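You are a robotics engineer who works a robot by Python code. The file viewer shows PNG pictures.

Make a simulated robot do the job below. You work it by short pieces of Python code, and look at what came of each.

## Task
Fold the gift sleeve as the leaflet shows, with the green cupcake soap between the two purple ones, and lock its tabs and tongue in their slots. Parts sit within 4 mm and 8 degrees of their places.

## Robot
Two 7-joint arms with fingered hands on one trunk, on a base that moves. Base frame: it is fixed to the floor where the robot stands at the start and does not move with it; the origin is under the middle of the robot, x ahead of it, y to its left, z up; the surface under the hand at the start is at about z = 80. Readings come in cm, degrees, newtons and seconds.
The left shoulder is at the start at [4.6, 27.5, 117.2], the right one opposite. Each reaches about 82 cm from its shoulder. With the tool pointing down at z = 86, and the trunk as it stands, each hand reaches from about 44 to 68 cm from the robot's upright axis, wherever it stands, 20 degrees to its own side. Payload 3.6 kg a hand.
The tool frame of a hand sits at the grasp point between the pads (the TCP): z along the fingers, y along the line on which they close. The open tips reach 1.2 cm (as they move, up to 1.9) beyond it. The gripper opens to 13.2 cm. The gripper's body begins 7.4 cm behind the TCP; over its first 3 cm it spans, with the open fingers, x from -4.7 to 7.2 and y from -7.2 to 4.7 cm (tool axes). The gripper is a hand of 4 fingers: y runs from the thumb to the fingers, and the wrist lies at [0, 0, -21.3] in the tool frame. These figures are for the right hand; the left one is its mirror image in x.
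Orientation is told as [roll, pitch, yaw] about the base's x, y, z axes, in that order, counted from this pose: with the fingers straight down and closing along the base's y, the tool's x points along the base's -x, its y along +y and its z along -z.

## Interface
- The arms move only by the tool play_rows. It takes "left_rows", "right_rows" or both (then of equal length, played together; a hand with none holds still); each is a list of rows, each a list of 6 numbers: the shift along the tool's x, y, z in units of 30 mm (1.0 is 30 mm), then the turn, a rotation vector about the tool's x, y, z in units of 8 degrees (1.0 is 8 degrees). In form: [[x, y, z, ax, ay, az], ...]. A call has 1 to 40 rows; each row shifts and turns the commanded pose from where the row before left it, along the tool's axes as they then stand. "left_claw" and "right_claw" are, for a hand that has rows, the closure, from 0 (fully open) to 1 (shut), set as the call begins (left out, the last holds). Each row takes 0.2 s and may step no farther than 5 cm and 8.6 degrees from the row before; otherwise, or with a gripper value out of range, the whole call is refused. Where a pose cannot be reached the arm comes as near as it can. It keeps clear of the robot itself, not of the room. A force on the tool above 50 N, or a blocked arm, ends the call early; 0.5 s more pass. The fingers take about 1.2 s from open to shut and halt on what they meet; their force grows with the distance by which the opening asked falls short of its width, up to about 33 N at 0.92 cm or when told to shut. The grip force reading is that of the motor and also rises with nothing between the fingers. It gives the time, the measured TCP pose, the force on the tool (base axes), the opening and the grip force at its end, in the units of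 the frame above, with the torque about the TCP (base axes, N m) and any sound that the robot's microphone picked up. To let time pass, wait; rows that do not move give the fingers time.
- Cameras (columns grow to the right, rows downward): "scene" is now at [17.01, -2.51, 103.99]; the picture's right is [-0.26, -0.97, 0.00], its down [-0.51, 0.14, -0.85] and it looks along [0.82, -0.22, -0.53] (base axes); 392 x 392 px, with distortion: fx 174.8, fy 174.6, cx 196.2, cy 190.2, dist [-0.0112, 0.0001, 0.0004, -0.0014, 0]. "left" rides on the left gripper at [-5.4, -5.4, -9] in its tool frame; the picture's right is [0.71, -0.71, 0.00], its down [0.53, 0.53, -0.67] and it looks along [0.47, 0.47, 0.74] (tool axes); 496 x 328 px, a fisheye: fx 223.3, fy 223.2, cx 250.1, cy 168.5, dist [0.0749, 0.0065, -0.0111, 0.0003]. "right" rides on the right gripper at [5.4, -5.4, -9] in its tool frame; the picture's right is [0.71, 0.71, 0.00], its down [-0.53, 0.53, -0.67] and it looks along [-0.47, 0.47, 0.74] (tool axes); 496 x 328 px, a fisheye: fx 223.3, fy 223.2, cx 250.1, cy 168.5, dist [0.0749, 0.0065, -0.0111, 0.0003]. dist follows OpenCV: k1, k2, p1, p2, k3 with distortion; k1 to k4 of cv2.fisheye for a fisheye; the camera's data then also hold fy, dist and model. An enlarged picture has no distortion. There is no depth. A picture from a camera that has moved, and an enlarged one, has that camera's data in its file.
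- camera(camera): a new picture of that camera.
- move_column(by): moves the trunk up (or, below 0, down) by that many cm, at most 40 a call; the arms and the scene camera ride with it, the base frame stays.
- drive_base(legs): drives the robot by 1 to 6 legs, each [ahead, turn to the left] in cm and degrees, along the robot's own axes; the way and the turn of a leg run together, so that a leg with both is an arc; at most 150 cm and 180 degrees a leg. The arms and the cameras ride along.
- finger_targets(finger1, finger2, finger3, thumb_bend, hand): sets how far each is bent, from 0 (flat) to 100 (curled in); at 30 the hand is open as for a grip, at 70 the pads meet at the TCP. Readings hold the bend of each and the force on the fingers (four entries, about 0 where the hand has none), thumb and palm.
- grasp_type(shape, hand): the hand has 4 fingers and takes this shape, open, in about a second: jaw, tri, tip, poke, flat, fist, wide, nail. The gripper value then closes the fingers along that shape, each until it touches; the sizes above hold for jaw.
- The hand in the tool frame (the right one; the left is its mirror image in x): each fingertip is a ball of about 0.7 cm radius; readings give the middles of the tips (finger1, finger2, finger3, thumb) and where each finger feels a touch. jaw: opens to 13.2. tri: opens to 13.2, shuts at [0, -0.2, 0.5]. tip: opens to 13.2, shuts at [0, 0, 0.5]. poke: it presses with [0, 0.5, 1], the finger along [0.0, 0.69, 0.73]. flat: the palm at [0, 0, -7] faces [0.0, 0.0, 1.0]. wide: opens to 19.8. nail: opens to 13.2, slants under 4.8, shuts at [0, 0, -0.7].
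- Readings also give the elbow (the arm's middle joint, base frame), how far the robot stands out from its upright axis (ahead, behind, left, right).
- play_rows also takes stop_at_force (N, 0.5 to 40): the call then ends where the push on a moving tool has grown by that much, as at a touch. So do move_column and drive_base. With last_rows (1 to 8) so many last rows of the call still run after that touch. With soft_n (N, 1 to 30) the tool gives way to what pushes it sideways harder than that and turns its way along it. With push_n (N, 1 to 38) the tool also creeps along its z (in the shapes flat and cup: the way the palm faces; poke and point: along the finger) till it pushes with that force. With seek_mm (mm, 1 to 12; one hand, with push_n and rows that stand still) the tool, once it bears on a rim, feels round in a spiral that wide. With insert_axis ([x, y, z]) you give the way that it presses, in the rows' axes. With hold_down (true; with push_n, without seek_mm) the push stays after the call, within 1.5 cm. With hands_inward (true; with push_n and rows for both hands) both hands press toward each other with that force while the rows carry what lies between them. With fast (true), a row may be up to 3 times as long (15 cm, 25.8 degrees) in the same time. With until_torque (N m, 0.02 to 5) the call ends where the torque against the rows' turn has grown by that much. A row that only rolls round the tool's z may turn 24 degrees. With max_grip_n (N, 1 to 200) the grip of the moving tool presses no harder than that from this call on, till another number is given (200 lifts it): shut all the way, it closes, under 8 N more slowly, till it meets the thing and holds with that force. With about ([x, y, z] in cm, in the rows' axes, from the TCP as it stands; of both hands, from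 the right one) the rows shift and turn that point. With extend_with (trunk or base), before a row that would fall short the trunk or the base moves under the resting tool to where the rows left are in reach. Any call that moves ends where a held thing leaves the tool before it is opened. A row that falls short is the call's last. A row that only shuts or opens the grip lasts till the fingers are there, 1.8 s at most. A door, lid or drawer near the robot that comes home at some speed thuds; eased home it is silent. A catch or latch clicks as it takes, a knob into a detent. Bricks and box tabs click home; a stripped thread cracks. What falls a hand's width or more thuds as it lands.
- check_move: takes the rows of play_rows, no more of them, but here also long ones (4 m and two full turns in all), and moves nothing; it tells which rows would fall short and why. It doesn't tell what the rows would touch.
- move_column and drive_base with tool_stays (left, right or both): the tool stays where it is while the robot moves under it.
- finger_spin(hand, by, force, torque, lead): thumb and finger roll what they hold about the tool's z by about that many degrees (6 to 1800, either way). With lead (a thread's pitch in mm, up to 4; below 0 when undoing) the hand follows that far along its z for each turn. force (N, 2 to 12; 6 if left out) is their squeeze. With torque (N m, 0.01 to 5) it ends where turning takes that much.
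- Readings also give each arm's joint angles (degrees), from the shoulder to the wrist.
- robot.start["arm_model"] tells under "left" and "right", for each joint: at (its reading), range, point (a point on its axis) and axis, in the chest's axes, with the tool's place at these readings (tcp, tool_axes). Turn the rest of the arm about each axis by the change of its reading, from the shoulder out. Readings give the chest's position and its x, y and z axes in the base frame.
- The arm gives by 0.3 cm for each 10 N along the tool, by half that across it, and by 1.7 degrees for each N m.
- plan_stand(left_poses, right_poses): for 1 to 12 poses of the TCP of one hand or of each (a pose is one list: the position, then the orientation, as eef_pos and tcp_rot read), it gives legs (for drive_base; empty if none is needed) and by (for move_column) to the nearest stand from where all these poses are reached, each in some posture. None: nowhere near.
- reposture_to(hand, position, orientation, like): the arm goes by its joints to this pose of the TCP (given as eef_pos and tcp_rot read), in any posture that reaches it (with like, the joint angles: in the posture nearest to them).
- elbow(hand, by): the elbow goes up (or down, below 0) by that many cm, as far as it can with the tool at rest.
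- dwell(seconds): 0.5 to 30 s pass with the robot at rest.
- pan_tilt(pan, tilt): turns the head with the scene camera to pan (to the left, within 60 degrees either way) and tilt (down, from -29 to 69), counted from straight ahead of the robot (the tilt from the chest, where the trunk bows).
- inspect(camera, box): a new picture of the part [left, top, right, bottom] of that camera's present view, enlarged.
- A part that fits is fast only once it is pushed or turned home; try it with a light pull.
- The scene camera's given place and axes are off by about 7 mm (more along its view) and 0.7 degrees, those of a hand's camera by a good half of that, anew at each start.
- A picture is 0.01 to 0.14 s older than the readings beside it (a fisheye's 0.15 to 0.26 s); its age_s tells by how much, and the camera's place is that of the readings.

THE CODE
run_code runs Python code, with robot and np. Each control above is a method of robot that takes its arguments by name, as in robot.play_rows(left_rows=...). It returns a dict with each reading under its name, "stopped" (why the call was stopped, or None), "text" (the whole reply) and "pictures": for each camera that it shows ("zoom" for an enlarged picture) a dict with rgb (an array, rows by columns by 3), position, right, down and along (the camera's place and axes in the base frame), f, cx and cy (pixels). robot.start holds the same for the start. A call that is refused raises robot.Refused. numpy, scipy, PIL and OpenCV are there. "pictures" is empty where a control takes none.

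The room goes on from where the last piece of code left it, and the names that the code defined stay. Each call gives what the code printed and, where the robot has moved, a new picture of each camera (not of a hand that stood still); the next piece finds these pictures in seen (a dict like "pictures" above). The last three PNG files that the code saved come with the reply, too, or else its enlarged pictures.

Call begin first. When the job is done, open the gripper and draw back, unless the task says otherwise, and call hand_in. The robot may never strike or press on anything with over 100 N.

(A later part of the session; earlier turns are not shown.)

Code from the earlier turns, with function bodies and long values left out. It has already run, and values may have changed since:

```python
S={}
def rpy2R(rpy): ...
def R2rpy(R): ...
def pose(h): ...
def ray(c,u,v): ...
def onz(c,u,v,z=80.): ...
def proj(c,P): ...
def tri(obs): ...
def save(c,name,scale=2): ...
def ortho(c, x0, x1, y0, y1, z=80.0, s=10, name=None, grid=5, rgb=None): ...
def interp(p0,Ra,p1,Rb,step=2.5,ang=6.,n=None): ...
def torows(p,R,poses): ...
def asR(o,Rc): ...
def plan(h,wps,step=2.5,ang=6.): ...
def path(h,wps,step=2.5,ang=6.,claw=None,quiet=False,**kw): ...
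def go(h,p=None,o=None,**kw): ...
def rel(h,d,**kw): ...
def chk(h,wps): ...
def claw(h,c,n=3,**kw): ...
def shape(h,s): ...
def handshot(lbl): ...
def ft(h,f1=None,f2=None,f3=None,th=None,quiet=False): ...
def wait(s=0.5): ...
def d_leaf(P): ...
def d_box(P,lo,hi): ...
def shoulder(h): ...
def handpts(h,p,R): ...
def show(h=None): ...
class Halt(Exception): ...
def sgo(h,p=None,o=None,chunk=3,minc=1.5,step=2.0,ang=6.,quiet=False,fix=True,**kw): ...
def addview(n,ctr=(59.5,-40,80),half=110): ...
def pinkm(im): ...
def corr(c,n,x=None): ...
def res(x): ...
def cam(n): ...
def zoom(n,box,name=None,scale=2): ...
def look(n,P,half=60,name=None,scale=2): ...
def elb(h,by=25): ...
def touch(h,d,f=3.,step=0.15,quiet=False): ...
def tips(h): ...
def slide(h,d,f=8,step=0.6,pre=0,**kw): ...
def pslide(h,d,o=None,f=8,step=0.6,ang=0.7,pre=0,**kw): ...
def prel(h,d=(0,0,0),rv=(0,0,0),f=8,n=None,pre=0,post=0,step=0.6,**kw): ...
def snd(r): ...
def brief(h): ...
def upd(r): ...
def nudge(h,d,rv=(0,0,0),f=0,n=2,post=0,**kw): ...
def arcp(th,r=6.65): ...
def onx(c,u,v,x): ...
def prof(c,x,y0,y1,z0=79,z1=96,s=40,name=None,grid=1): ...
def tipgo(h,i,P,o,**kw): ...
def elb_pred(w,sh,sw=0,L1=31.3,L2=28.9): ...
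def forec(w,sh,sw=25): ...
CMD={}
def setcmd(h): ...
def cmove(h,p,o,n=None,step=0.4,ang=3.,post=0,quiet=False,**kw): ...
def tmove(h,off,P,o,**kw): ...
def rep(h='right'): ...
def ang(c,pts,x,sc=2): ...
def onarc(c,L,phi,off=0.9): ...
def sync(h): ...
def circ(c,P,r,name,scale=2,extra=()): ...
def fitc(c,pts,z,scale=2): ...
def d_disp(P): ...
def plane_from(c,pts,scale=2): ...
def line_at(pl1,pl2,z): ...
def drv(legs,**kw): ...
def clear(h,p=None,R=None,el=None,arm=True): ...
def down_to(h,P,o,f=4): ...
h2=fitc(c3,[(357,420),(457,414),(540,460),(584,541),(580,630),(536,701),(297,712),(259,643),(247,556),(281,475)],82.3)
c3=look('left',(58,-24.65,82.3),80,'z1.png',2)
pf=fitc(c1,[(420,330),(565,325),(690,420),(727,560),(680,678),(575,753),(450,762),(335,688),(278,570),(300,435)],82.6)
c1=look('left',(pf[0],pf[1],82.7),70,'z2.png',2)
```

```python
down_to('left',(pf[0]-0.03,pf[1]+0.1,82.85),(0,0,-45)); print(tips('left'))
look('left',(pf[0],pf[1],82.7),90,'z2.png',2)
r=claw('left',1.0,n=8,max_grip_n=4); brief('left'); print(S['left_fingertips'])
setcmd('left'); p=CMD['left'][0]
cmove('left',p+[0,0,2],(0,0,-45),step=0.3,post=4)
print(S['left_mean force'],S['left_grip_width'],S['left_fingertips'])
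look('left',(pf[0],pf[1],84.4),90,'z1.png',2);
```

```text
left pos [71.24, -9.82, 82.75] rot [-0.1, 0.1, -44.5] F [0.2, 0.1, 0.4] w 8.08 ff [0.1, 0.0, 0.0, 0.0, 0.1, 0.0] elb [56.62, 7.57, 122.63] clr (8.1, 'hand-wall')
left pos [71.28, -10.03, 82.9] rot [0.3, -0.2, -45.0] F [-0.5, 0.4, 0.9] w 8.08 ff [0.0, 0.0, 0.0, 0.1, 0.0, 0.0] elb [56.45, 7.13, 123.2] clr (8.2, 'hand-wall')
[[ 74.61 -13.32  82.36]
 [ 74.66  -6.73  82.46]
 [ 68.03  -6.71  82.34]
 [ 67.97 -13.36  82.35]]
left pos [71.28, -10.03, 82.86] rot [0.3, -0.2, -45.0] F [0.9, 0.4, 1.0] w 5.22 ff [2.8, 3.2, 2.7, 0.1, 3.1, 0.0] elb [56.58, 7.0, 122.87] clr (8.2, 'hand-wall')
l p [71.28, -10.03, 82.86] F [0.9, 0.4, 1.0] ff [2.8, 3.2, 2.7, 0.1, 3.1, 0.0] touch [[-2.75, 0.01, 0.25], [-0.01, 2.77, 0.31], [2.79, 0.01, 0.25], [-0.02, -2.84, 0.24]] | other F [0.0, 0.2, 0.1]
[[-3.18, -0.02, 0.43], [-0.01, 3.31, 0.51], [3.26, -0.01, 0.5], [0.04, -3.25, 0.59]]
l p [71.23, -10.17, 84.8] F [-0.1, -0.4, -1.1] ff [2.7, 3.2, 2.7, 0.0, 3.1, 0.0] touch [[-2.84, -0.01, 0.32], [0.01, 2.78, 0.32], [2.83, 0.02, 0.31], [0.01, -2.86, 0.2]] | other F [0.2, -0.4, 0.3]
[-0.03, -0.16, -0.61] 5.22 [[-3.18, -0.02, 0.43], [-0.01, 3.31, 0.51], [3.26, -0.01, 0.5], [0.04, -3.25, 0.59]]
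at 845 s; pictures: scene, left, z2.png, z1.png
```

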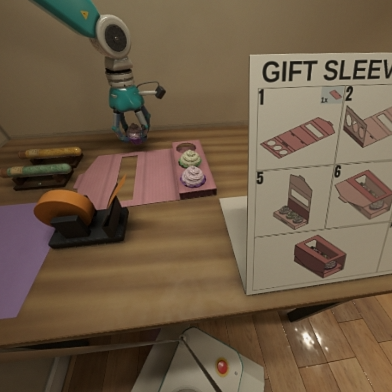

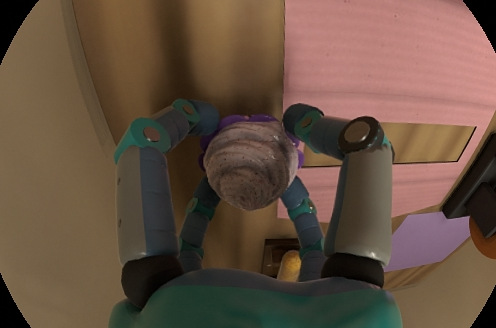

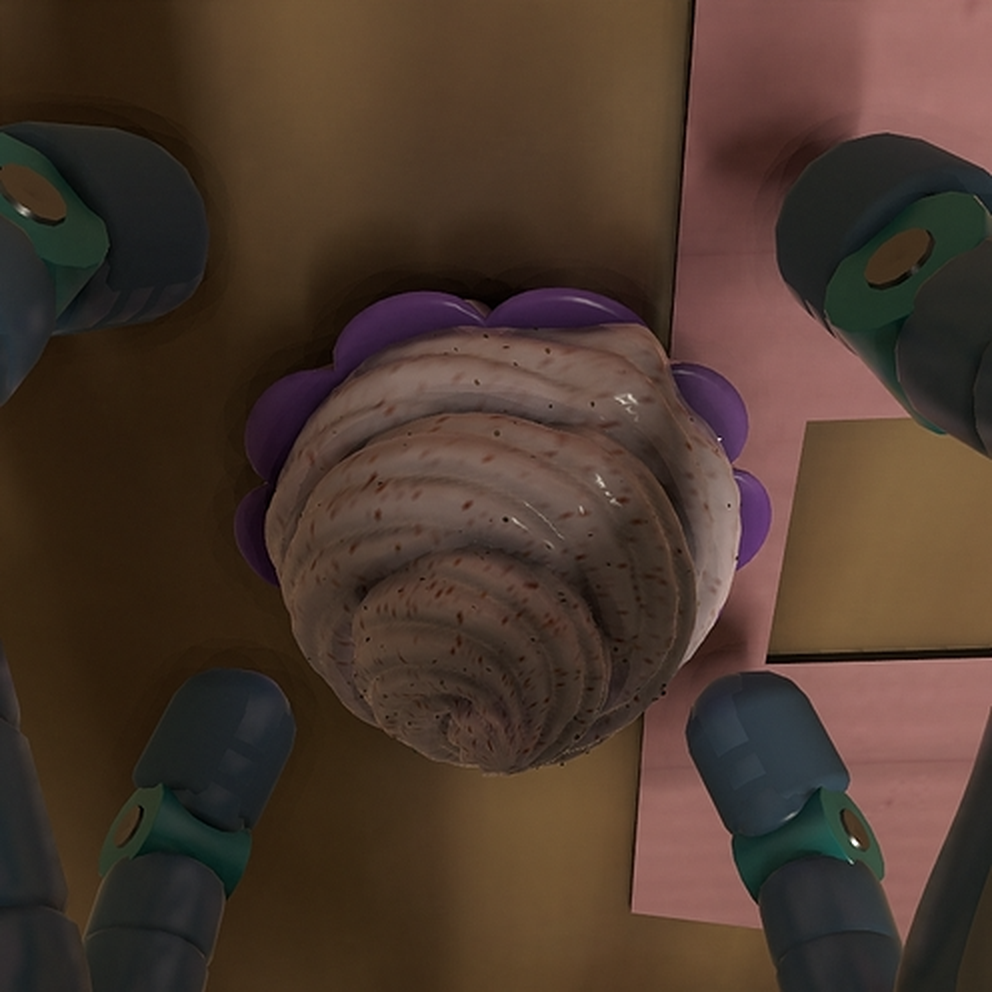

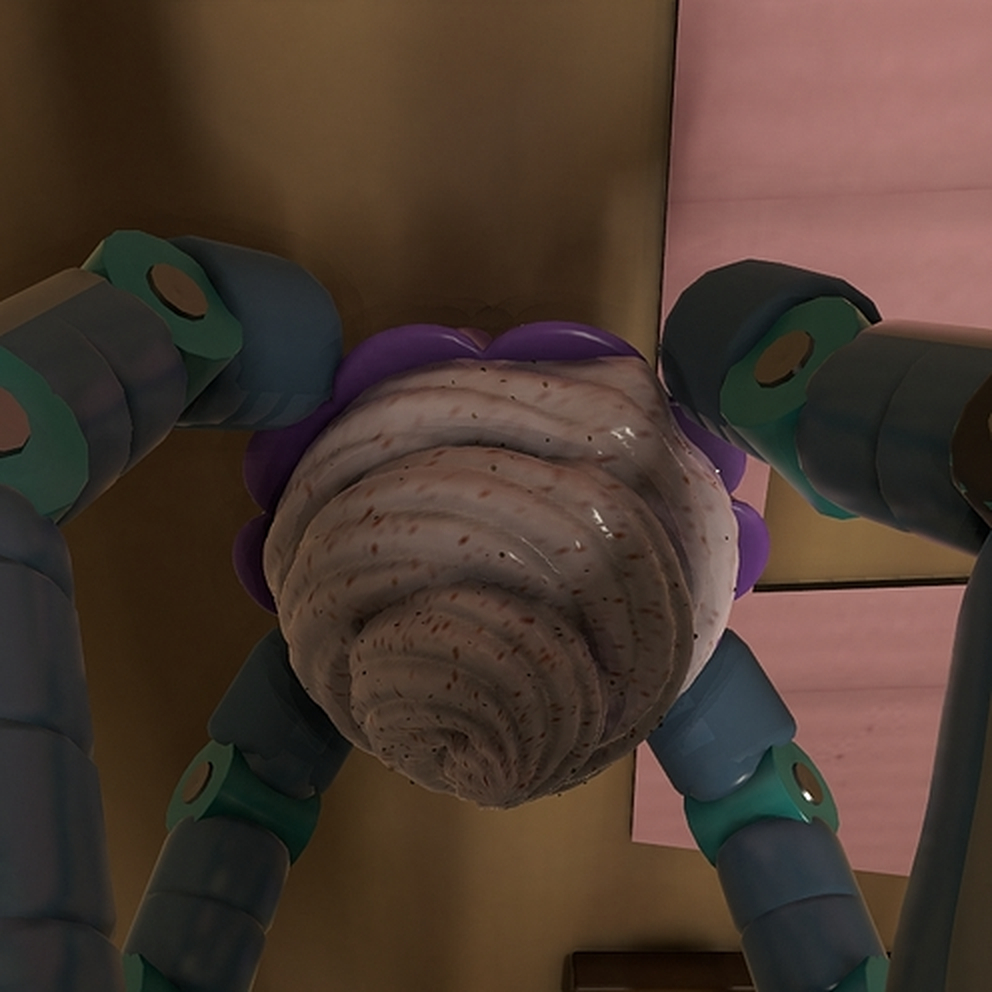

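```python
sgo('left',(71,-11,92),(0,0,-45),step=1.5)
sgo('left',(66.05,-23.9,92),(0,0,-45),step=1.5); brief('left'); wait(0.5)
c3=look('left',(64,-24.2,82.3),80,'z1.png',2)
circ(c3,(h2[0]+6.87,h2[1]+0.3,82.3),3.0,'z1.png',extra=[((h2[0],h2[1],82.8),3.0,(255,255,0))])
```

```text
left pos [71.09, -11.05, 92.06] rot [0.5, 0.0, -45.1] F [-0.2, 0.7, -0.3] w 5.24 ff [2.5, 3.1, 2.6, 0.0, 2.8, 0.1] elb [55.91, 8.67, 128.84] clr (8.4, 'hand-wall')
left pos [66.12, -23.97, 92.06] rot [0.2, -0.2, -44.9] F [0.6, 0.4, -0.3] w 4.97 ff [2.7, 2.8, 2.8, 0.0, 2.6, 0.1] elb [55.93, -0.92, 127.78] clr (13.3, 'hand-wall')
l p [66.12, -23.97, 92.06] F [0.6, 0.4, -0.3] ff [2.7, 2.8, 2.8, 0.0, 2.6, 0.1] touch [[-2.74, -0.03, 0.29], [0.06, 2.77, 0.37], [2.73, 0.03, 0.14], [-0.02, -2.62, 0.08]] | other F [-0.4, -0.2, -0.1]
at 853 s; pictures: scene, left, z1.png
```

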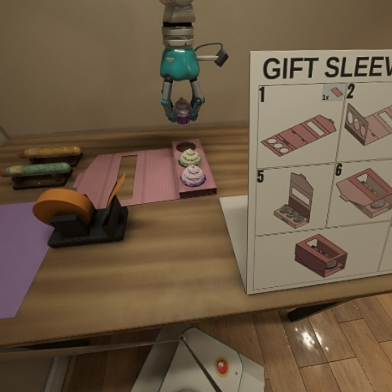

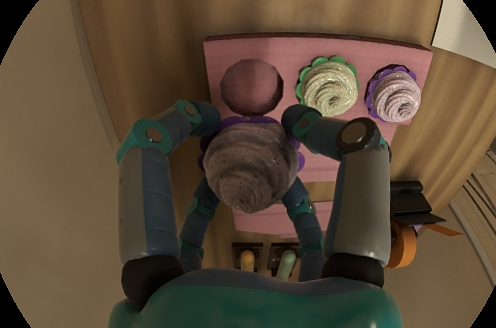

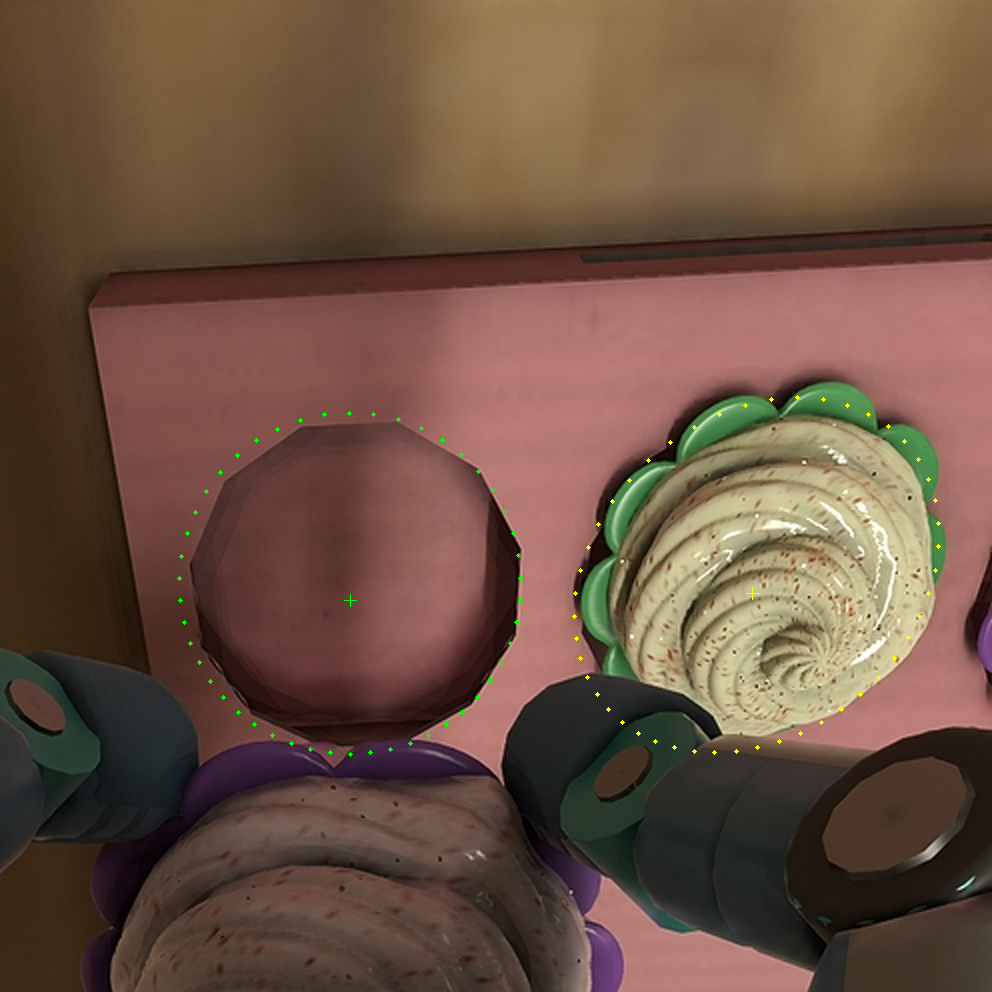

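```python
h3=fitc(c3,[(302,426),(401,422),(477,466),(522,549),(516,637),(475,704),(403,740),(243,709),(201,645),(190,565),(225,483)],82.3)
down_to('left',(h3[0],h3[1],84.6),(0,0,-45))
r=touch('left',(0,0,-1.2),f=2.0,step=0.1); brief('left'); print(tips('left').mean(0))
look('scene',(66,-24,84),22,'z3.png',2)
for c in (0.595,0.56,0.52,0.47):
    claw('left',c,n=2)
sgo('left',(63,-22,94),(0,0,-45),step=1.0) if False else sgo('left',(h3[0],h3[1],92),(0,0,-45),step=1.0)
claw('left',0.0); wait(0.5)
c3=look('left',(63,-24.2,82.3),80,'z1.png',2)
circ(c3,(h3[0],h3[1],82.8),3.0,'z1.png',extra=[((h2[0],h2[1],82.8),3.0,(255,255,0))])
c4=look('scene',(60,-24.4,84),30,'z2.png',2)
```

```text
centre [ 65.92 -23.9 ] r 2.94 res [-0.01 -0.    0.    0.02  0.01  0.03 -0.08  0.04  0.    0.01 -0.02]
left pos [65.73, -24.01, 84.52] rot [0.2, -0.2, -44.9] F [0.2, -0.2, -0.7] w 5.02 ff [2.5, 2.2, 2.4, 0.0, 2.2, 0.0] elb [55.84, -2.79, 122.94] clr (13.7, 'hand-wall')
left pos [66.07, -23.82, 84.62] rot [-0.2, 0.4, -45.4] F [0.5, 0.9, -0.9] w 5.01 ff [2.4, 2.2, 2.4, 0.1, 2.2, 0.0] elb [55.87, -2.29, 122.84] clr (13.2, 'hand-wall')
left pos [65.93, -23.8, 83.52] rot [-0.1, 0.2, -45.4] F [0.2, 0.2, 0.6] w 5.12 ff [2.4, 3.4, 2.2, 0.0, 2.7, 0.0] elb [55.77, -3.0, 121.98] clr (13.4, 'hand-wall')
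STOPPED stopped in row 12 (left hand): the force on the tool changed by as much as was asked; the commanded pose now lies on the row's line, as far along as the tool got
l p [65.93, -23.8, 83.52] F [0.2, 0.2, 0.6] ff [2.4, 3.4, 2.2, 0.0, 2.7, 0.0] touch [[-2.71, -0.03, 0.25], [-0.07, 2.78, 0.53], [2.72, 0.07, 0.26], [-0.04, -2.68, -0.02]] | other F [0.1, -0.6, 0.8]
[ 65.96 -23.75  83.05]
left pos [65.88, -23.75, 83.53] rot [-0.2, 0.3, -45.5] F [-0.3, 0.1, 0.1] w 5.28 ff [0.8, 1.1, 0.3, 0.0, 0.4, 0.0] elb [55.82, -2.86, 122.22] clr (13.4, 'hand-wall')
left pos [65.99, -23.85, 83.58] rot [-0.3, 0.2, -45.3] F [0.5, 0.8, 0.6] w 5.77 ff [0.2, 0.1, 0.0, 0.0, 0.4, 0.0] elb [55.82, -2.86, 122.22] clr (13.3, 'hand-wall')
left pos [65.99, -23.85, 83.58] rot [-0.3, 0.2, -45.3] F [0.8, 0.0, -0.6] w 6.37 ff [0.2, 0.0, 0.1, 0.0, 0.0, 0.0] elb [55.82, -2.86, 122.22] clr (13.3, 'hand-wall')
left pos [65.96, -23.86, 83.6] rot [-0.3, 0.2, -45.3] F [0.6, 0.7, 1.0] w 6.93 ff [1.7, 0.1, 0.0, 0.1, 0.0, 0.1] elb [55.82, -2.86, 122.22] clr (13.3, 'hand-wall')
left pos [65.97, -23.78, 92.07] rot [0.0, 0.0, -45.1] F [0.6, 0.0, -0.4] w 6.96 ff [0.1, 0.1, 0.0, 0.0, 0.1, 0.1] elb [56.08, -0.59, 127.69] clr (13.4, 'hand-wall')
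left pos [65.96, -23.8, 92.06] rot [0.0, 0.0, -45.1] F [-0.6, -0.3, 0.2] w 13.16 ff [0.1, 0.0, 0.1, 0.0, 0.0, 0.1] elb [56.08, -0.59, 127.69] clr (12.0, 'hand-wall')
at 869 s; pictures: scene, left, z3.png, z1.png, z2.png
```

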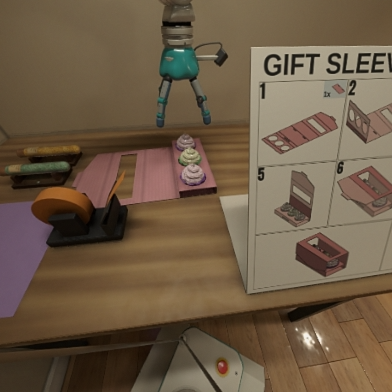

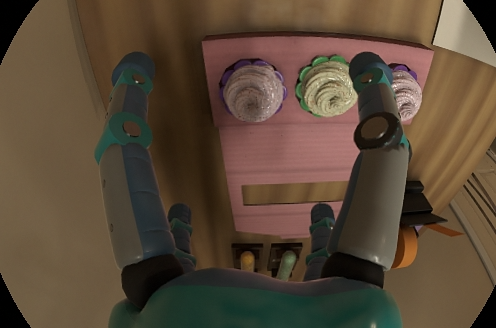

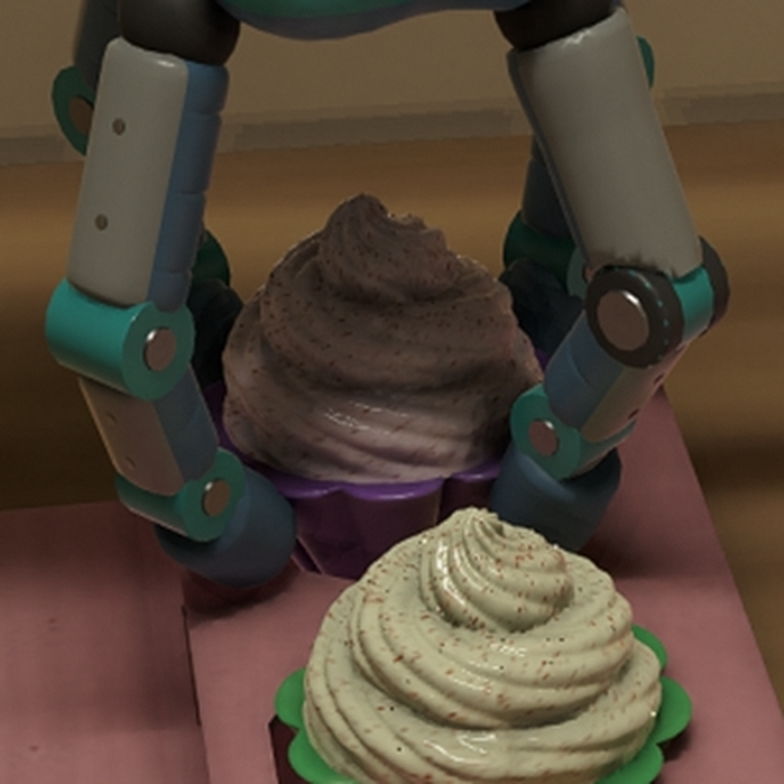

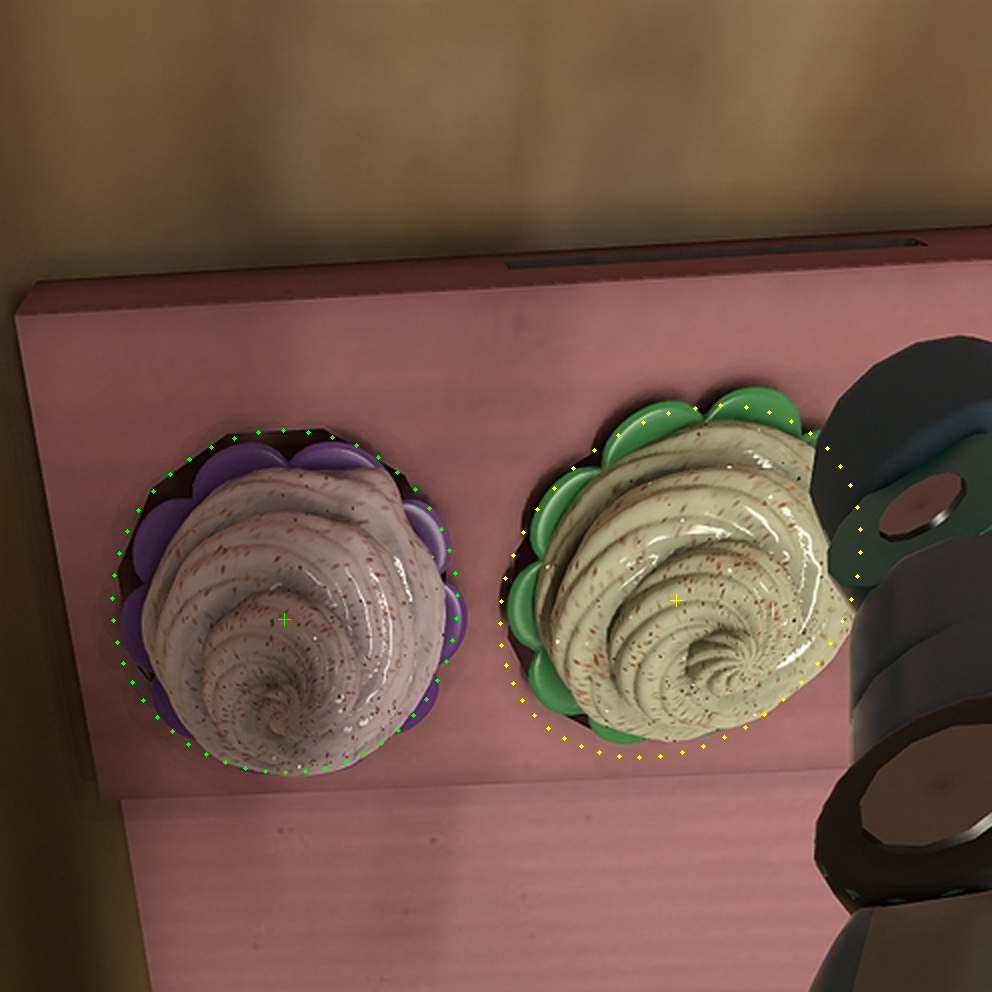

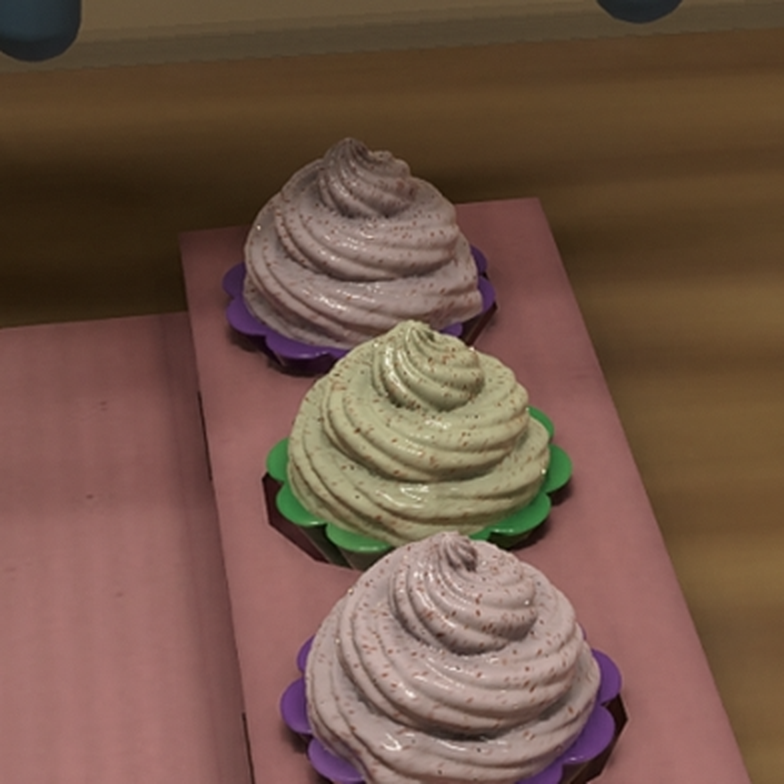

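```python
def trim(P,d):
    claw('left',0.47)
    sgo('left',(P[0],P[1],90),(0,0,-45),step=1.5,quiet=True)
    down_to('left',(P[0],P[1],83.85),(0,0,-45))
    claw('left',1.0,n=7,max_grip_n=3); t0=tips('left').mean(0); 
    setcmd('left'); p=CMD['left'][0]
    cmove('left',p+[d[0],d[1],0],CMD['left'][1],n=4,post=3); t1=tips('left').mean(0); print('moved',(t1-t0).round(2))
    claw('left',0.47,n=4)
    sgo('left',(P[0],P[1],90),(0,0,-45),step=1.0,quiet=True)
trim((59.05,-24.45),(0.0,0.27))
trim((52.1,-24.3),(0.1,-0.2))
sgo('left',(59.05,-23,98),(0,0,-45),step=1.5); claw('left',0.0); wait(0.5)
c3=look('left',(59.05,-24.2,82.3),95,'z1.png',2)
H=[np.array([59.05,-24.21])+k*np.array([6.87,0.31]) for k in (-1,0,1)]
circ(c3,(*H[1],82.8),3.0,'z1.png',extra=[((*H[0],82.8),3.0,(255,255,0)),((*H[2],82.8),3.0,(255,255,0))])
c4=look('scene',(58,-24.4,84),30,'z2.png',2)
```

```text
left pos [65.96, -23.8, 92.06] rot [0.0, 0.0, -45.1] F [0.0, -0.3, 0.0] w 6.93 ff [0.0, 0.0, 0.0, 0.1, 0.1, 0.0] elb [56.08, -0.59, 127.69] clr (13.4, 'hand-wall')
left pos [59.24, -24.47, 83.82] rot [0.0, 0.2, -45.1] F [1.2, 0.8, 0.4] w 6.97 ff [0.0, 0.0, 0.1, 0.0, 0.0, 0.0] elb [55.62, -2.9, 124.27] clr (11.9, 'hand-leaf')
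left pos [59.07, -24.4, 83.86] rot [-0.2, -0.6, -45.1] F [0.2, 0.1, 0.5] w 6.97 ff [0.1, 0.1, 0.0, 0.1, 0.1, 0.0] elb [55.94, -2.7, 124.72] clr (11.7, 'hand-leaf')
left pos [59.09, -24.47, 84.05] rot [-0.1, -0.5, -45.1] F [0.0, 1.1, 2.2] w 4.4 ff [2.7, 3.7, 3.5, 0.1, 3.0, 0.0] elb [55.99, -2.59, 124.53] clr (11.6, 'hand-leaf')
l p [59.06, -24.25, 83.92] F [-0.3, -0.6, 2.1] ff [2.8, 3.5, 3.8, 0.0, 3.2, 0.0] touch [[-2.8, -0.06, 0.81], [-0.14, 2.44, 0.88], [2.36, 0.11, 1.04], [0.04, -2.46, 0.7]] | other F [-0.1, 0.7, -0.1]
moved [-0.03  0.22 -0.13]
left pos [59.03, -24.3, 83.99] rot [-0.2, -0.6, -45.1] F [0.2, 0.6, 0.0] w 7.01 ff [0.0, 0.1, 0.0, 0.0, 0.0, 0.1] elb [55.76, -2.65, 124.63] clr (11.7, 'hand-leaf')
left pos [59.18, -24.51, 89.97] rot [0.2, 0.0, -45.0] F [-0.1, -0.5, 0.8] w 7.01 ff [0.0, 0.0, 0.1, 0.1, 0.1, 0.0] elb [55.81, -1.42, 128.86] clr (11.7, 'hand-leaf')
left pos [52.28, -24.32, 84.05] rot [0.2, 0.0, -45.0] F [-0.8, 0.2, 0.3] w 7.01 ff [0.0, 0.1, 0.0, 0.0, 0.1, 0.1] elb [55.21, -4.71, 126.51] clr (5.6, 'hand-leaf')
left pos [52.03, -24.24, 83.63] rot [-0.5, 0.0, -45.0] F [0.6, 0.2, -0.4] w 7.01 ff [0.0, 0.0, 0.1, 0.0, 0.0, 0.0] elb [55.28, -4.05, 126.33] clr (5.8, 'hand-leaf')
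left pos [52.01, -24.24, 83.97] rot [-0.4, -0.1, -45.0] F [1.0, 0.1, 4.1] w 4.73 ff [1.7, 3.7, 1.9, 0.1, 3.3, 0.1] elb [55.5, -4.35, 126.2] clr (5.7, 'hand-leaf')
l p [52.06, -24.37, 83.94] F [-0.6, 1.7, 4.8] ff [2.0, 4.0, 2.3, 0.0, 3.3, 0.0] touch [[-2.92, -0.05, 0.95], [-0.08, 2.81, 1.04], [2.34, 0.12, 0.94], [-0.02, -2.64, 0.79]] | other F [0.4, 0.1, -0.2]
moved [ 0.06 -0.14 -0.09]
left pos [52.1, -24.38, 83.83] rot [-0.5, 0.0, -45.0] F [0.4, 0.0, 1.0] w 6.95 ff [0.0, 0.1, 0.0, 0.0, 0.0, 0.1] elb [55.19, -4.57, 126.13] clr (5.7, 'hand-leaf')
left pos [58.87, -23.08, 98.1] rot [0.3, 0.2, -44.5] F [-0.1, -0.1, 0.9] w 6.95 ff [0.0, 0.0, 0.0, 0.0, 0.0, 0.1] elb [54.92, 1.47, 134.2] clr (12.0, 'hand-leaf')
left pos [58.88, -23.06, 98.1] rot [0.3, 0.1, -44.5] F [1.0, -0.9, 0.0] w 13.16 ff [0.1, 0.0, 0.0, 0.1, 0.0, 0.0] elb [54.92, 1.47, 134.2] clr (10.8, 'hand-disp')
at 906 s; pictures: scene, left, z1.png, z2.png
```

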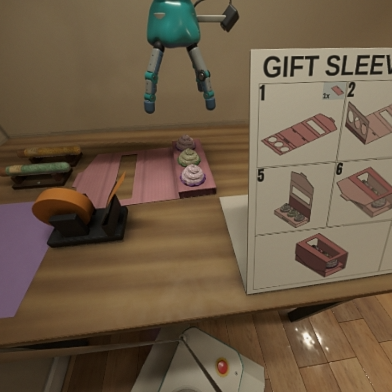

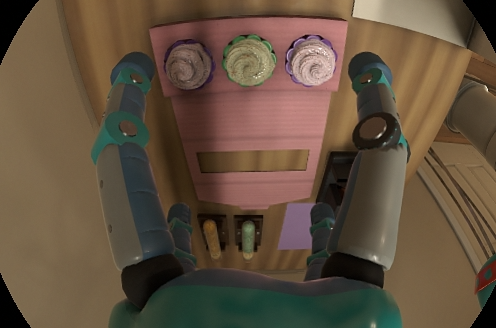

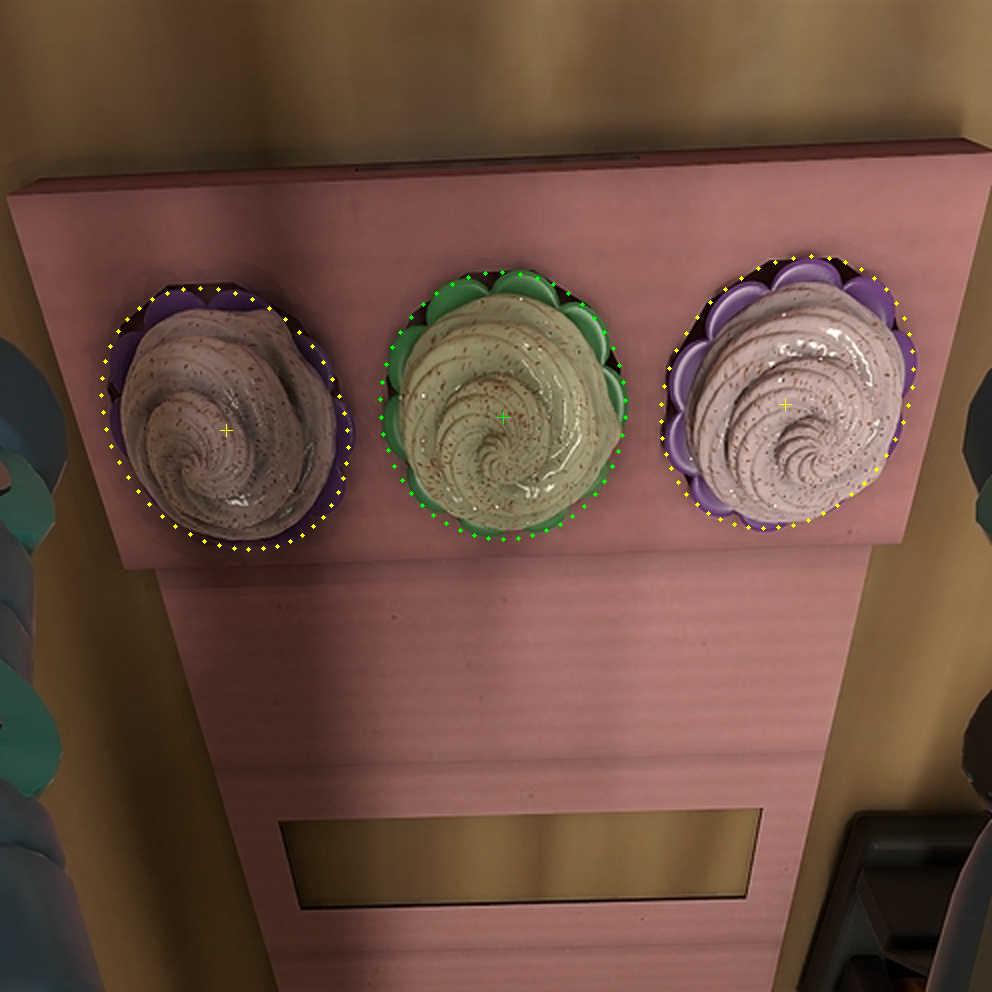

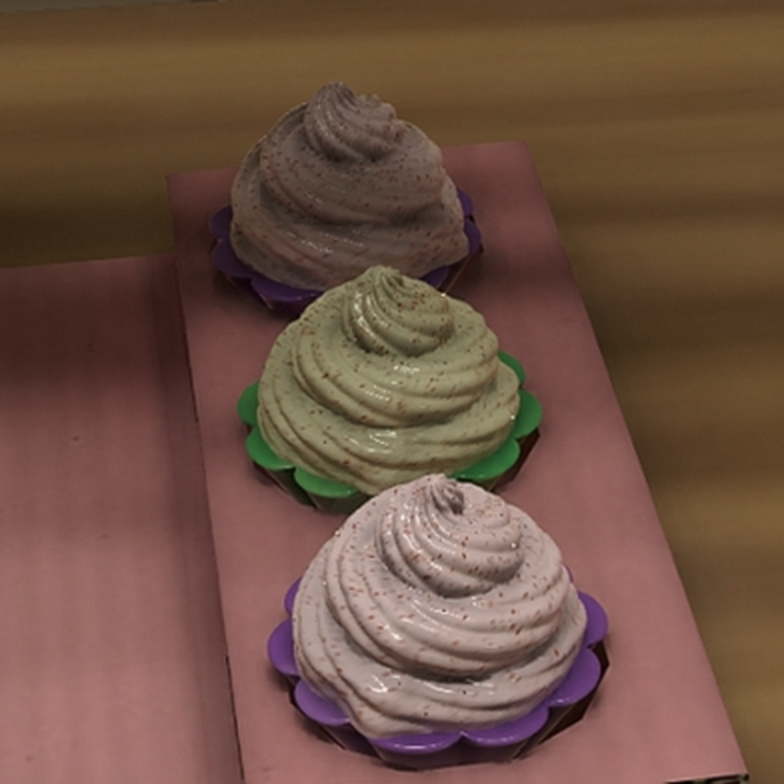

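```python
upd(robot.pan_tilt(pan=-12,tilt=38))
c=cam('scene'); save(c,'z1.png',2)
P=np.array([[34,-50,90.5]]); print(proj(c,P))
look('scene',(33,-50,88.5),95,'z2.png',2);
```

```text
[[234.22 186.46]]
at 908 s; pictures: scene, z1.png, z2.png
```

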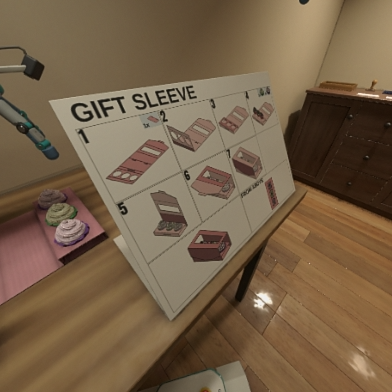

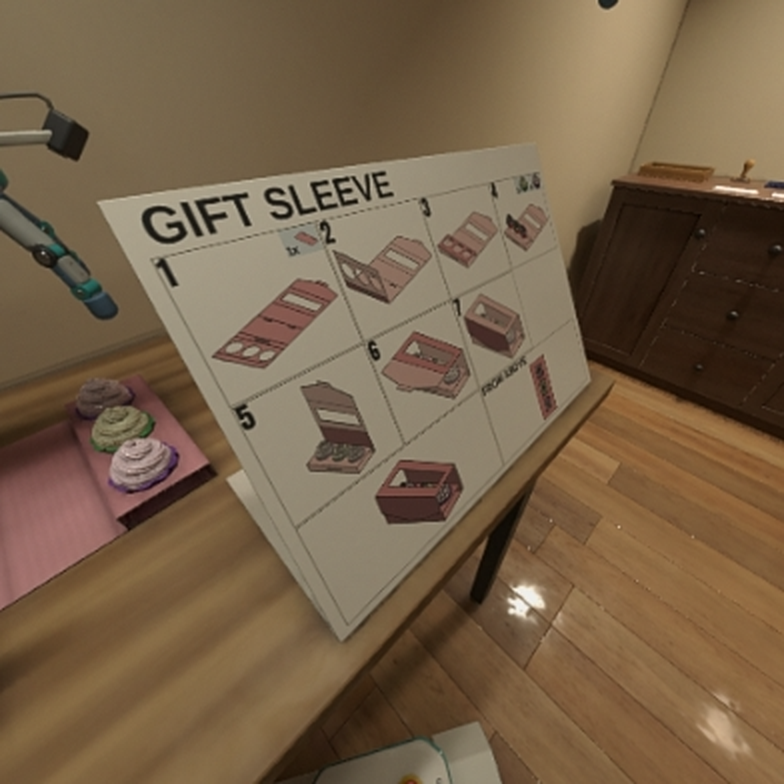

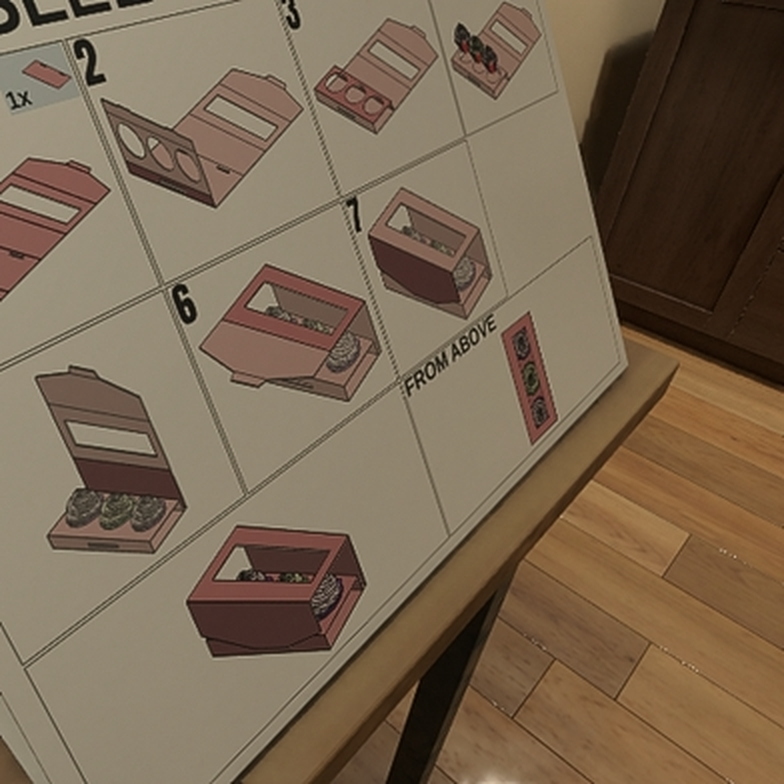

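```python
upd(robot.pan_tilt(pan=30,tilt=45))
claw('left',0.0,max_grip_n=200)
sgo('left',(58.7,-8.8,95),(0,0,-42.5),step=1.5); wait(0.5)
c=cam('left'); im=ortho(c,44,74,-30,8,80.17,24,'z1.png',2)
down_to('left',(58.7,-8.8,82.2),(0,0,-42.5))
r=touch('left',(0,0,-1.2),f=3.0,step=0.1); brief('left'); print(tips('left'))
```

```text
left pos [58.87, -23.06, 98.1] rot [0.3, 0.2, -44.5] F [0.6, 0.6, 0.4] w 13.16 ff [0.0, 0.1, 0.1, 0.0, 0.0, 0.0] elb [54.92, 1.47, 134.2] clr (10.8, 'hand-disp')
left pos [58.77, -8.85, 95.1] rot [-0.2, -0.1, -42.7] F [0.2, -0.1, -0.2] w 13.16 ff [0.0, 0.0, 0.0, 0.0, 0.1, 0.0] elb [53.78, 14.01, 134.13] clr (8.1, 'hand-disp')
left pos [58.65, -8.86, 82.17] rot [0.0, -0.1, -42.3] F [0.1, -0.5, -0.1] w 13.16 ff [0.0, 0.0, 0.0, 0.0, 0.0, 0.0] elb [56.32, 9.17, 126.16] clr (6.0, 'hand-disp')
left pos [58.63, -8.93, 81.23] rot [0.0, -0.1, -42.4] F [-1.2, 0.4, 2.7] w 13.16 ff [0.4, 0.7, 0.8, 0.1, 0.7, 0.0] elb [56.32, 8.97, 125.59] clr (5.9, 'hand-disp')
STOPPED stopped in row 9 (left hand): the force on the tool changed by as much as was asked; the commanded pose now lies on the row's line, as far along as the tool got
l p [58.63, -8.93, 81.23] F [-1.2, 0.4, 2.7] ff [0.4, 0.7, 0.8, 0.1, 0.7, 0.0] touch [[-7.3, 0.02, 1.07], [-0.04, 7.33, 1.09], [7.26, -0.01, 1.04], [0.04, -7.25, 1.07]] | other F [-0.8, 0.2, -0.5]
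[[ 64.03 -13.85  80.76]
 [ 63.54  -3.54  80.67]
 [ 53.25  -4.01  80.71]
 [ 53.69 -14.29  80.74]]
at 922 s; pictures: scene, left, z1.png
```

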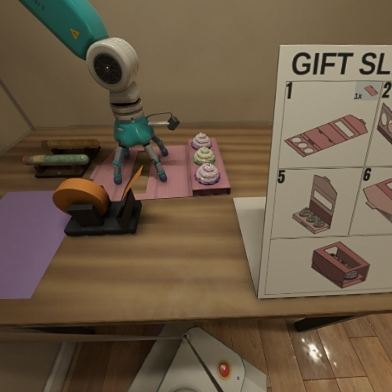

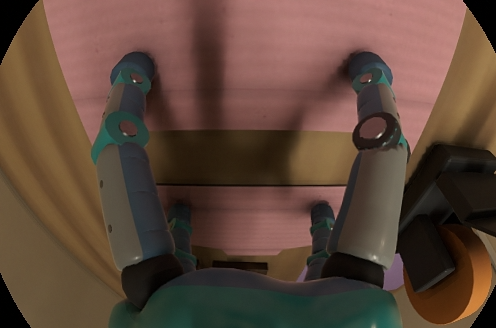

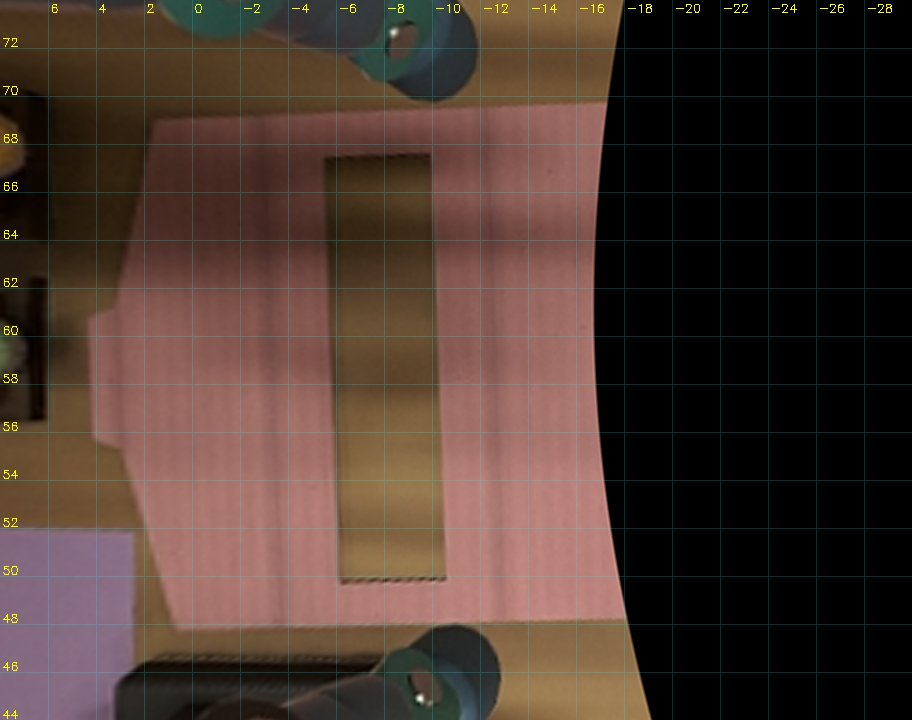

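```python
prel('left',(2.8,0,0),(0,0,-2.3),f=12,pre=4,step=0.25)
look('scene',(60,-18,82),60,'z2.png',2)
prel('left',(0,-4.5,0),(0,0,0),f=12,pre=2,post=2,step=0.25); brief('left')
p,R=pose('left')
sgo('left',p+[0,0,4],None,step=1.0)
sgo('left',(61.3,-21,99),(0,0,-45),step=1.5); wait(0.5)
c=cam('left'); im=ortho(c,46,76,-36,6,80.17,24,'z1.png',2)
```

```text
left pos [61.3, -8.96, 81.38] rot [0.0, -0.2, -44.3] F [-4.7, 0.2, 12.7] w 13.19 ff [2.3, 3.1, 3.5, 0.0, 3.0, 0.0] elb [56.37, 9.0, 124.9] clr (8.7, 'hand-disp')
left pos [61.44, -13.16, 81.36] rot [-0.1, -0.2, -44.3] F [-0.5, 4.9, 10.5] w 13.19 ff [2.0, 2.7, 2.9, 0.1, 3.1, 0.1] elb [56.56, 6.06, 123.94] clr (8.8, 'hand-disp')
l p [61.44, -13.16, 81.36] F [-0.5, 4.9, 10.5] ff [2.0, 2.7, 2.9, 0.1, 3.1, 0.1] touch [[-7.29, -0.06, 0.96], [-0.04, 7.26, 1.02], [7.34, 0.02, 1.0], [-0.04, -7.33, 1.0]] | other F [-0.1, -1.2, 0.8]
left pos [61.32, -13.25, 85.25] rot [0.0, -0.3, -44.3] F [-0.3, 0.2, 0.9] w 13.09 ff [0.0, 0.0, 0.1, 0.0, 0.0, 0.0] elb [56.65, 6.99, 126.81] clr (8.8, 'hand-disp')
left pos [61.06, -20.98, 99.08] rot [0.1, -0.2, -44.7] F [-0.3, 0.1, -0.5] w 13.09 ff [0.0, 0.0, 0.1, 0.1, 0.1, 0.1] elb [55.15, 4.61, 133.36] clr (12.6, 'hand-disp')
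at 937 s; pictures: scene, left, z2.png, z1.png
```

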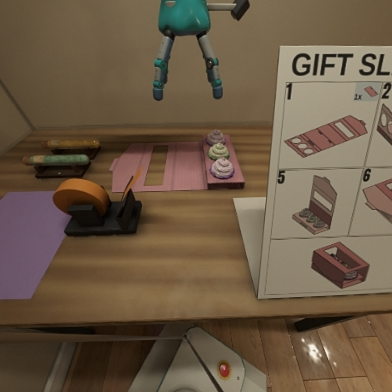

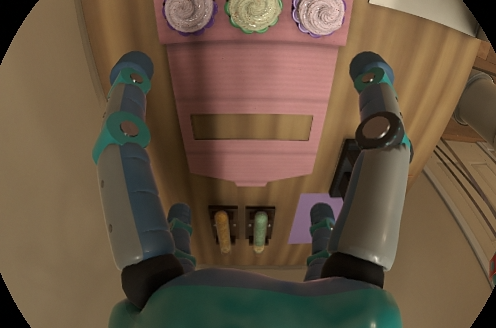

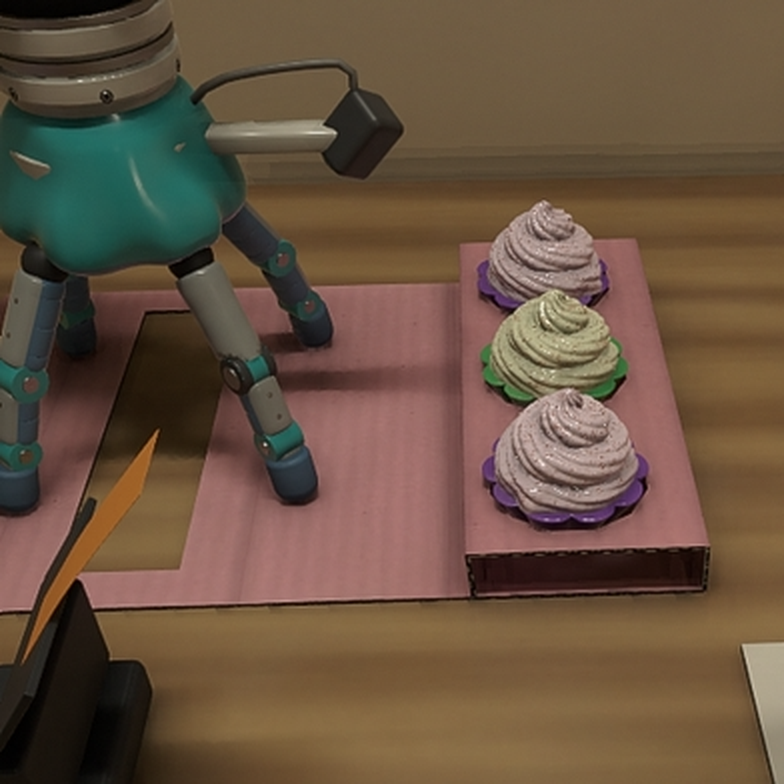

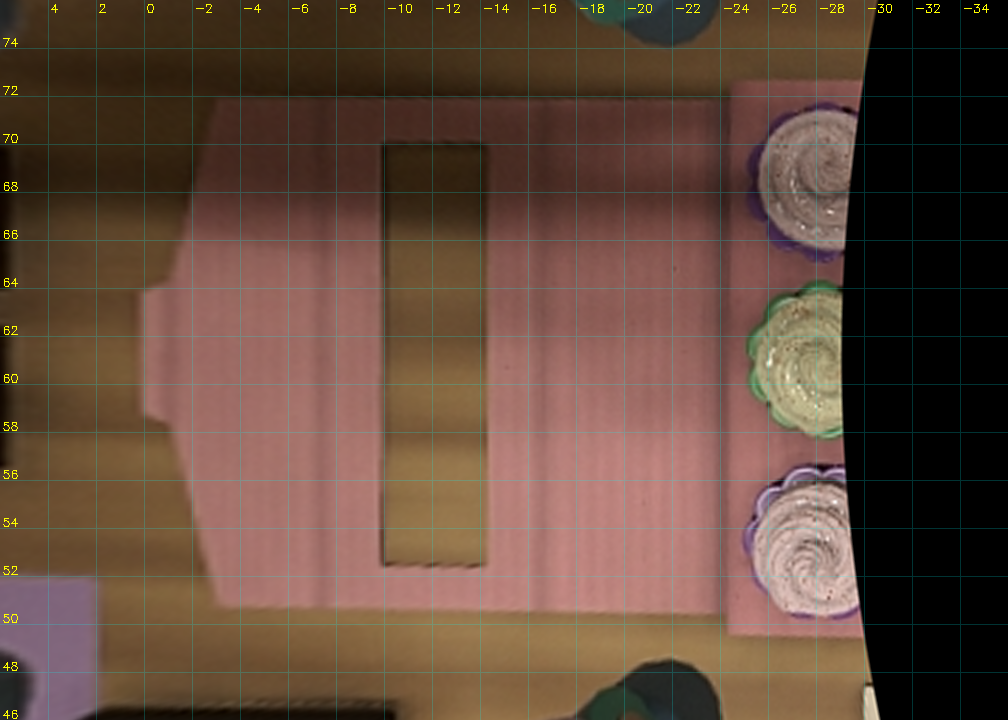

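```python
sgo('left',(55,-8,105),(0,0,-20))
drv([[-3.5,0]],tool_stays='left')
for i in range(3):
    drv([[0,9]],tool_stays='left')
    if min(clear('left')[0],clear('right')[0])<4: break
print(S['robot x, y, heading'])
```

```text
left pos [54.86, -7.97, 104.98] rot [-0.1, 0.0, -20.2] F [1.0, -1.7, 0.2] w 13.08 ff [0.0, 0.1, 0.0, 0.0, 0.0, 0.0] elb [50.19, 18.51, 137.61] clr (12.7, 'hand-disp')
base [4.43, -14.53, -31.7] None clr (12.6, 'hand-disp') (12.6, 'hand-leaf') elb [48.59, 18.03, 137.64] [-0.01, -65.07, 142.78]
base [4.44, -15.68, -22.7] None clr (12.7, 'hand-disp') (9.1, 'hand-leaf') elb [46.05, 17.14, 137.0] [8.22, -65.89, 142.54]
base [3.95, -16.61, -13.9] None clr (12.7, 'hand-disp') (9.2, 'hand-leaf') elb [43.2, 15.67, 136.18] [16.1, -65.21, 142.71]
base [3.96, -17.72, -5.0] None clr (12.6, 'hand-disp') (9.4, 'hand-leaf') elb [40.01, 14.76, 134.8] [24.27, -63.7, 142.37]
[3.96, -17.72, -5.0]
at 950 s; pictures: scene, right, left
```

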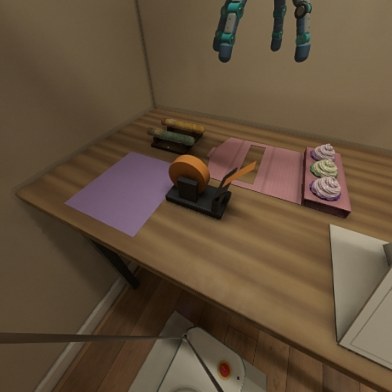

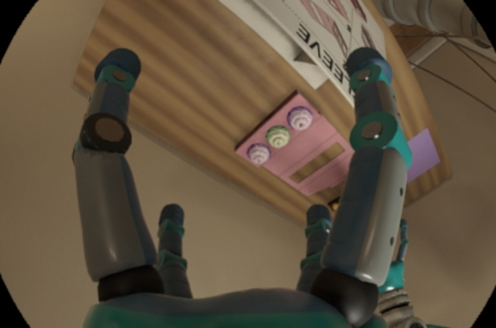

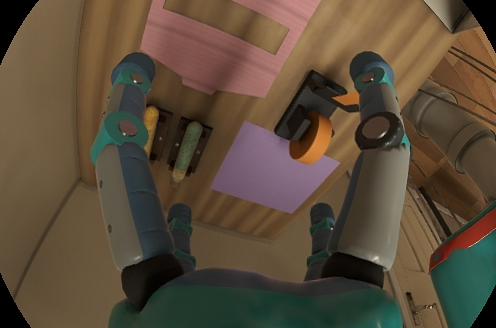

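```python
drv([[6.2,2.5]],tool_stays='left')
upd(robot.pan_tilt(pan=0,tilt=45))
print(shoulder('left'),shoulder('right')); show('right')
sgo('left',(60,5,102),(0,0,0))
chk('right',[((56,-35,116),(0,0,30)),((55,-22,105),(0,0,78)),((51.6,-12.2,92),(0,0,102)),((51.6,-12.2,81.3),(0,0,102))])
chk('right',[((56,-35,116),(0,0,30)),((55,-22,105),(0,0,45)),((57,-9,92),(15,0,45)),((57,-8.7,81.3),(15,0,45))]);
print(S["right joints allow a turn about the tool's z of"] if "right joints allow a turn about the tool's z of" in S else None)
```

```text
base [10.42, -17.95, -2.4] None clr (12.6, 'hand-disp') (10.4, 'hand-leaf') elb [43.85, 16.28, 136.26] [32.6, -62.94, 142.8]
[ 15.7    9.26 124.23] [ 13.32 -46.09 124.23]
right pos [56.61, -47.21, 117.6] rot [0.5, 0.3, -1.1] F [-0.3, 0.0, -0.4] w 13.21 ff [0.0, 0.0, 0.0, 0.0, 0.0, 0.0] elb [32.6, -62.94, 142.8] clr (10.4, 'hand-leaf')
left pos [60.05, 4.97, 101.94] rot [0.0, 0.2, -0.1] F [0.7, 0.3, 0.7] w 13.08 ff [0.1, 0.0, 0.0, 0.1, 0.1, 0.0] elb [41.38, 24.36, 134.39] clr (7.3, 'upper-wall')
12 every row is in reach
right fingertips at the last pose, as now bent (base frame): [[53.1, -19.3, 80.8], [44.4, -13.6, 80.8], [50.1, -5.0, 80.8], [58.7, -10.6, 80.8]]
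12 right hand would fall short: row 10, 11, 12 (row 10: the arm would meet the robot's body; short by 0.7 cm and 1.0 degrees; the last pose is in reach with the trunk moved by -25.0 cm; with extend_with the robot looks for a place from which the rows are in reach)
right fingertips at the last pose, as now bent (base frame): [[51.7, -13.7, 80.8], [51.9, -3.6, 82.7], [62.1, -3.4, 80.8], [61.9, -13.6, 78.9]]
[240.0, -120.0]
at 956 s; pictures: scene, right, left
```

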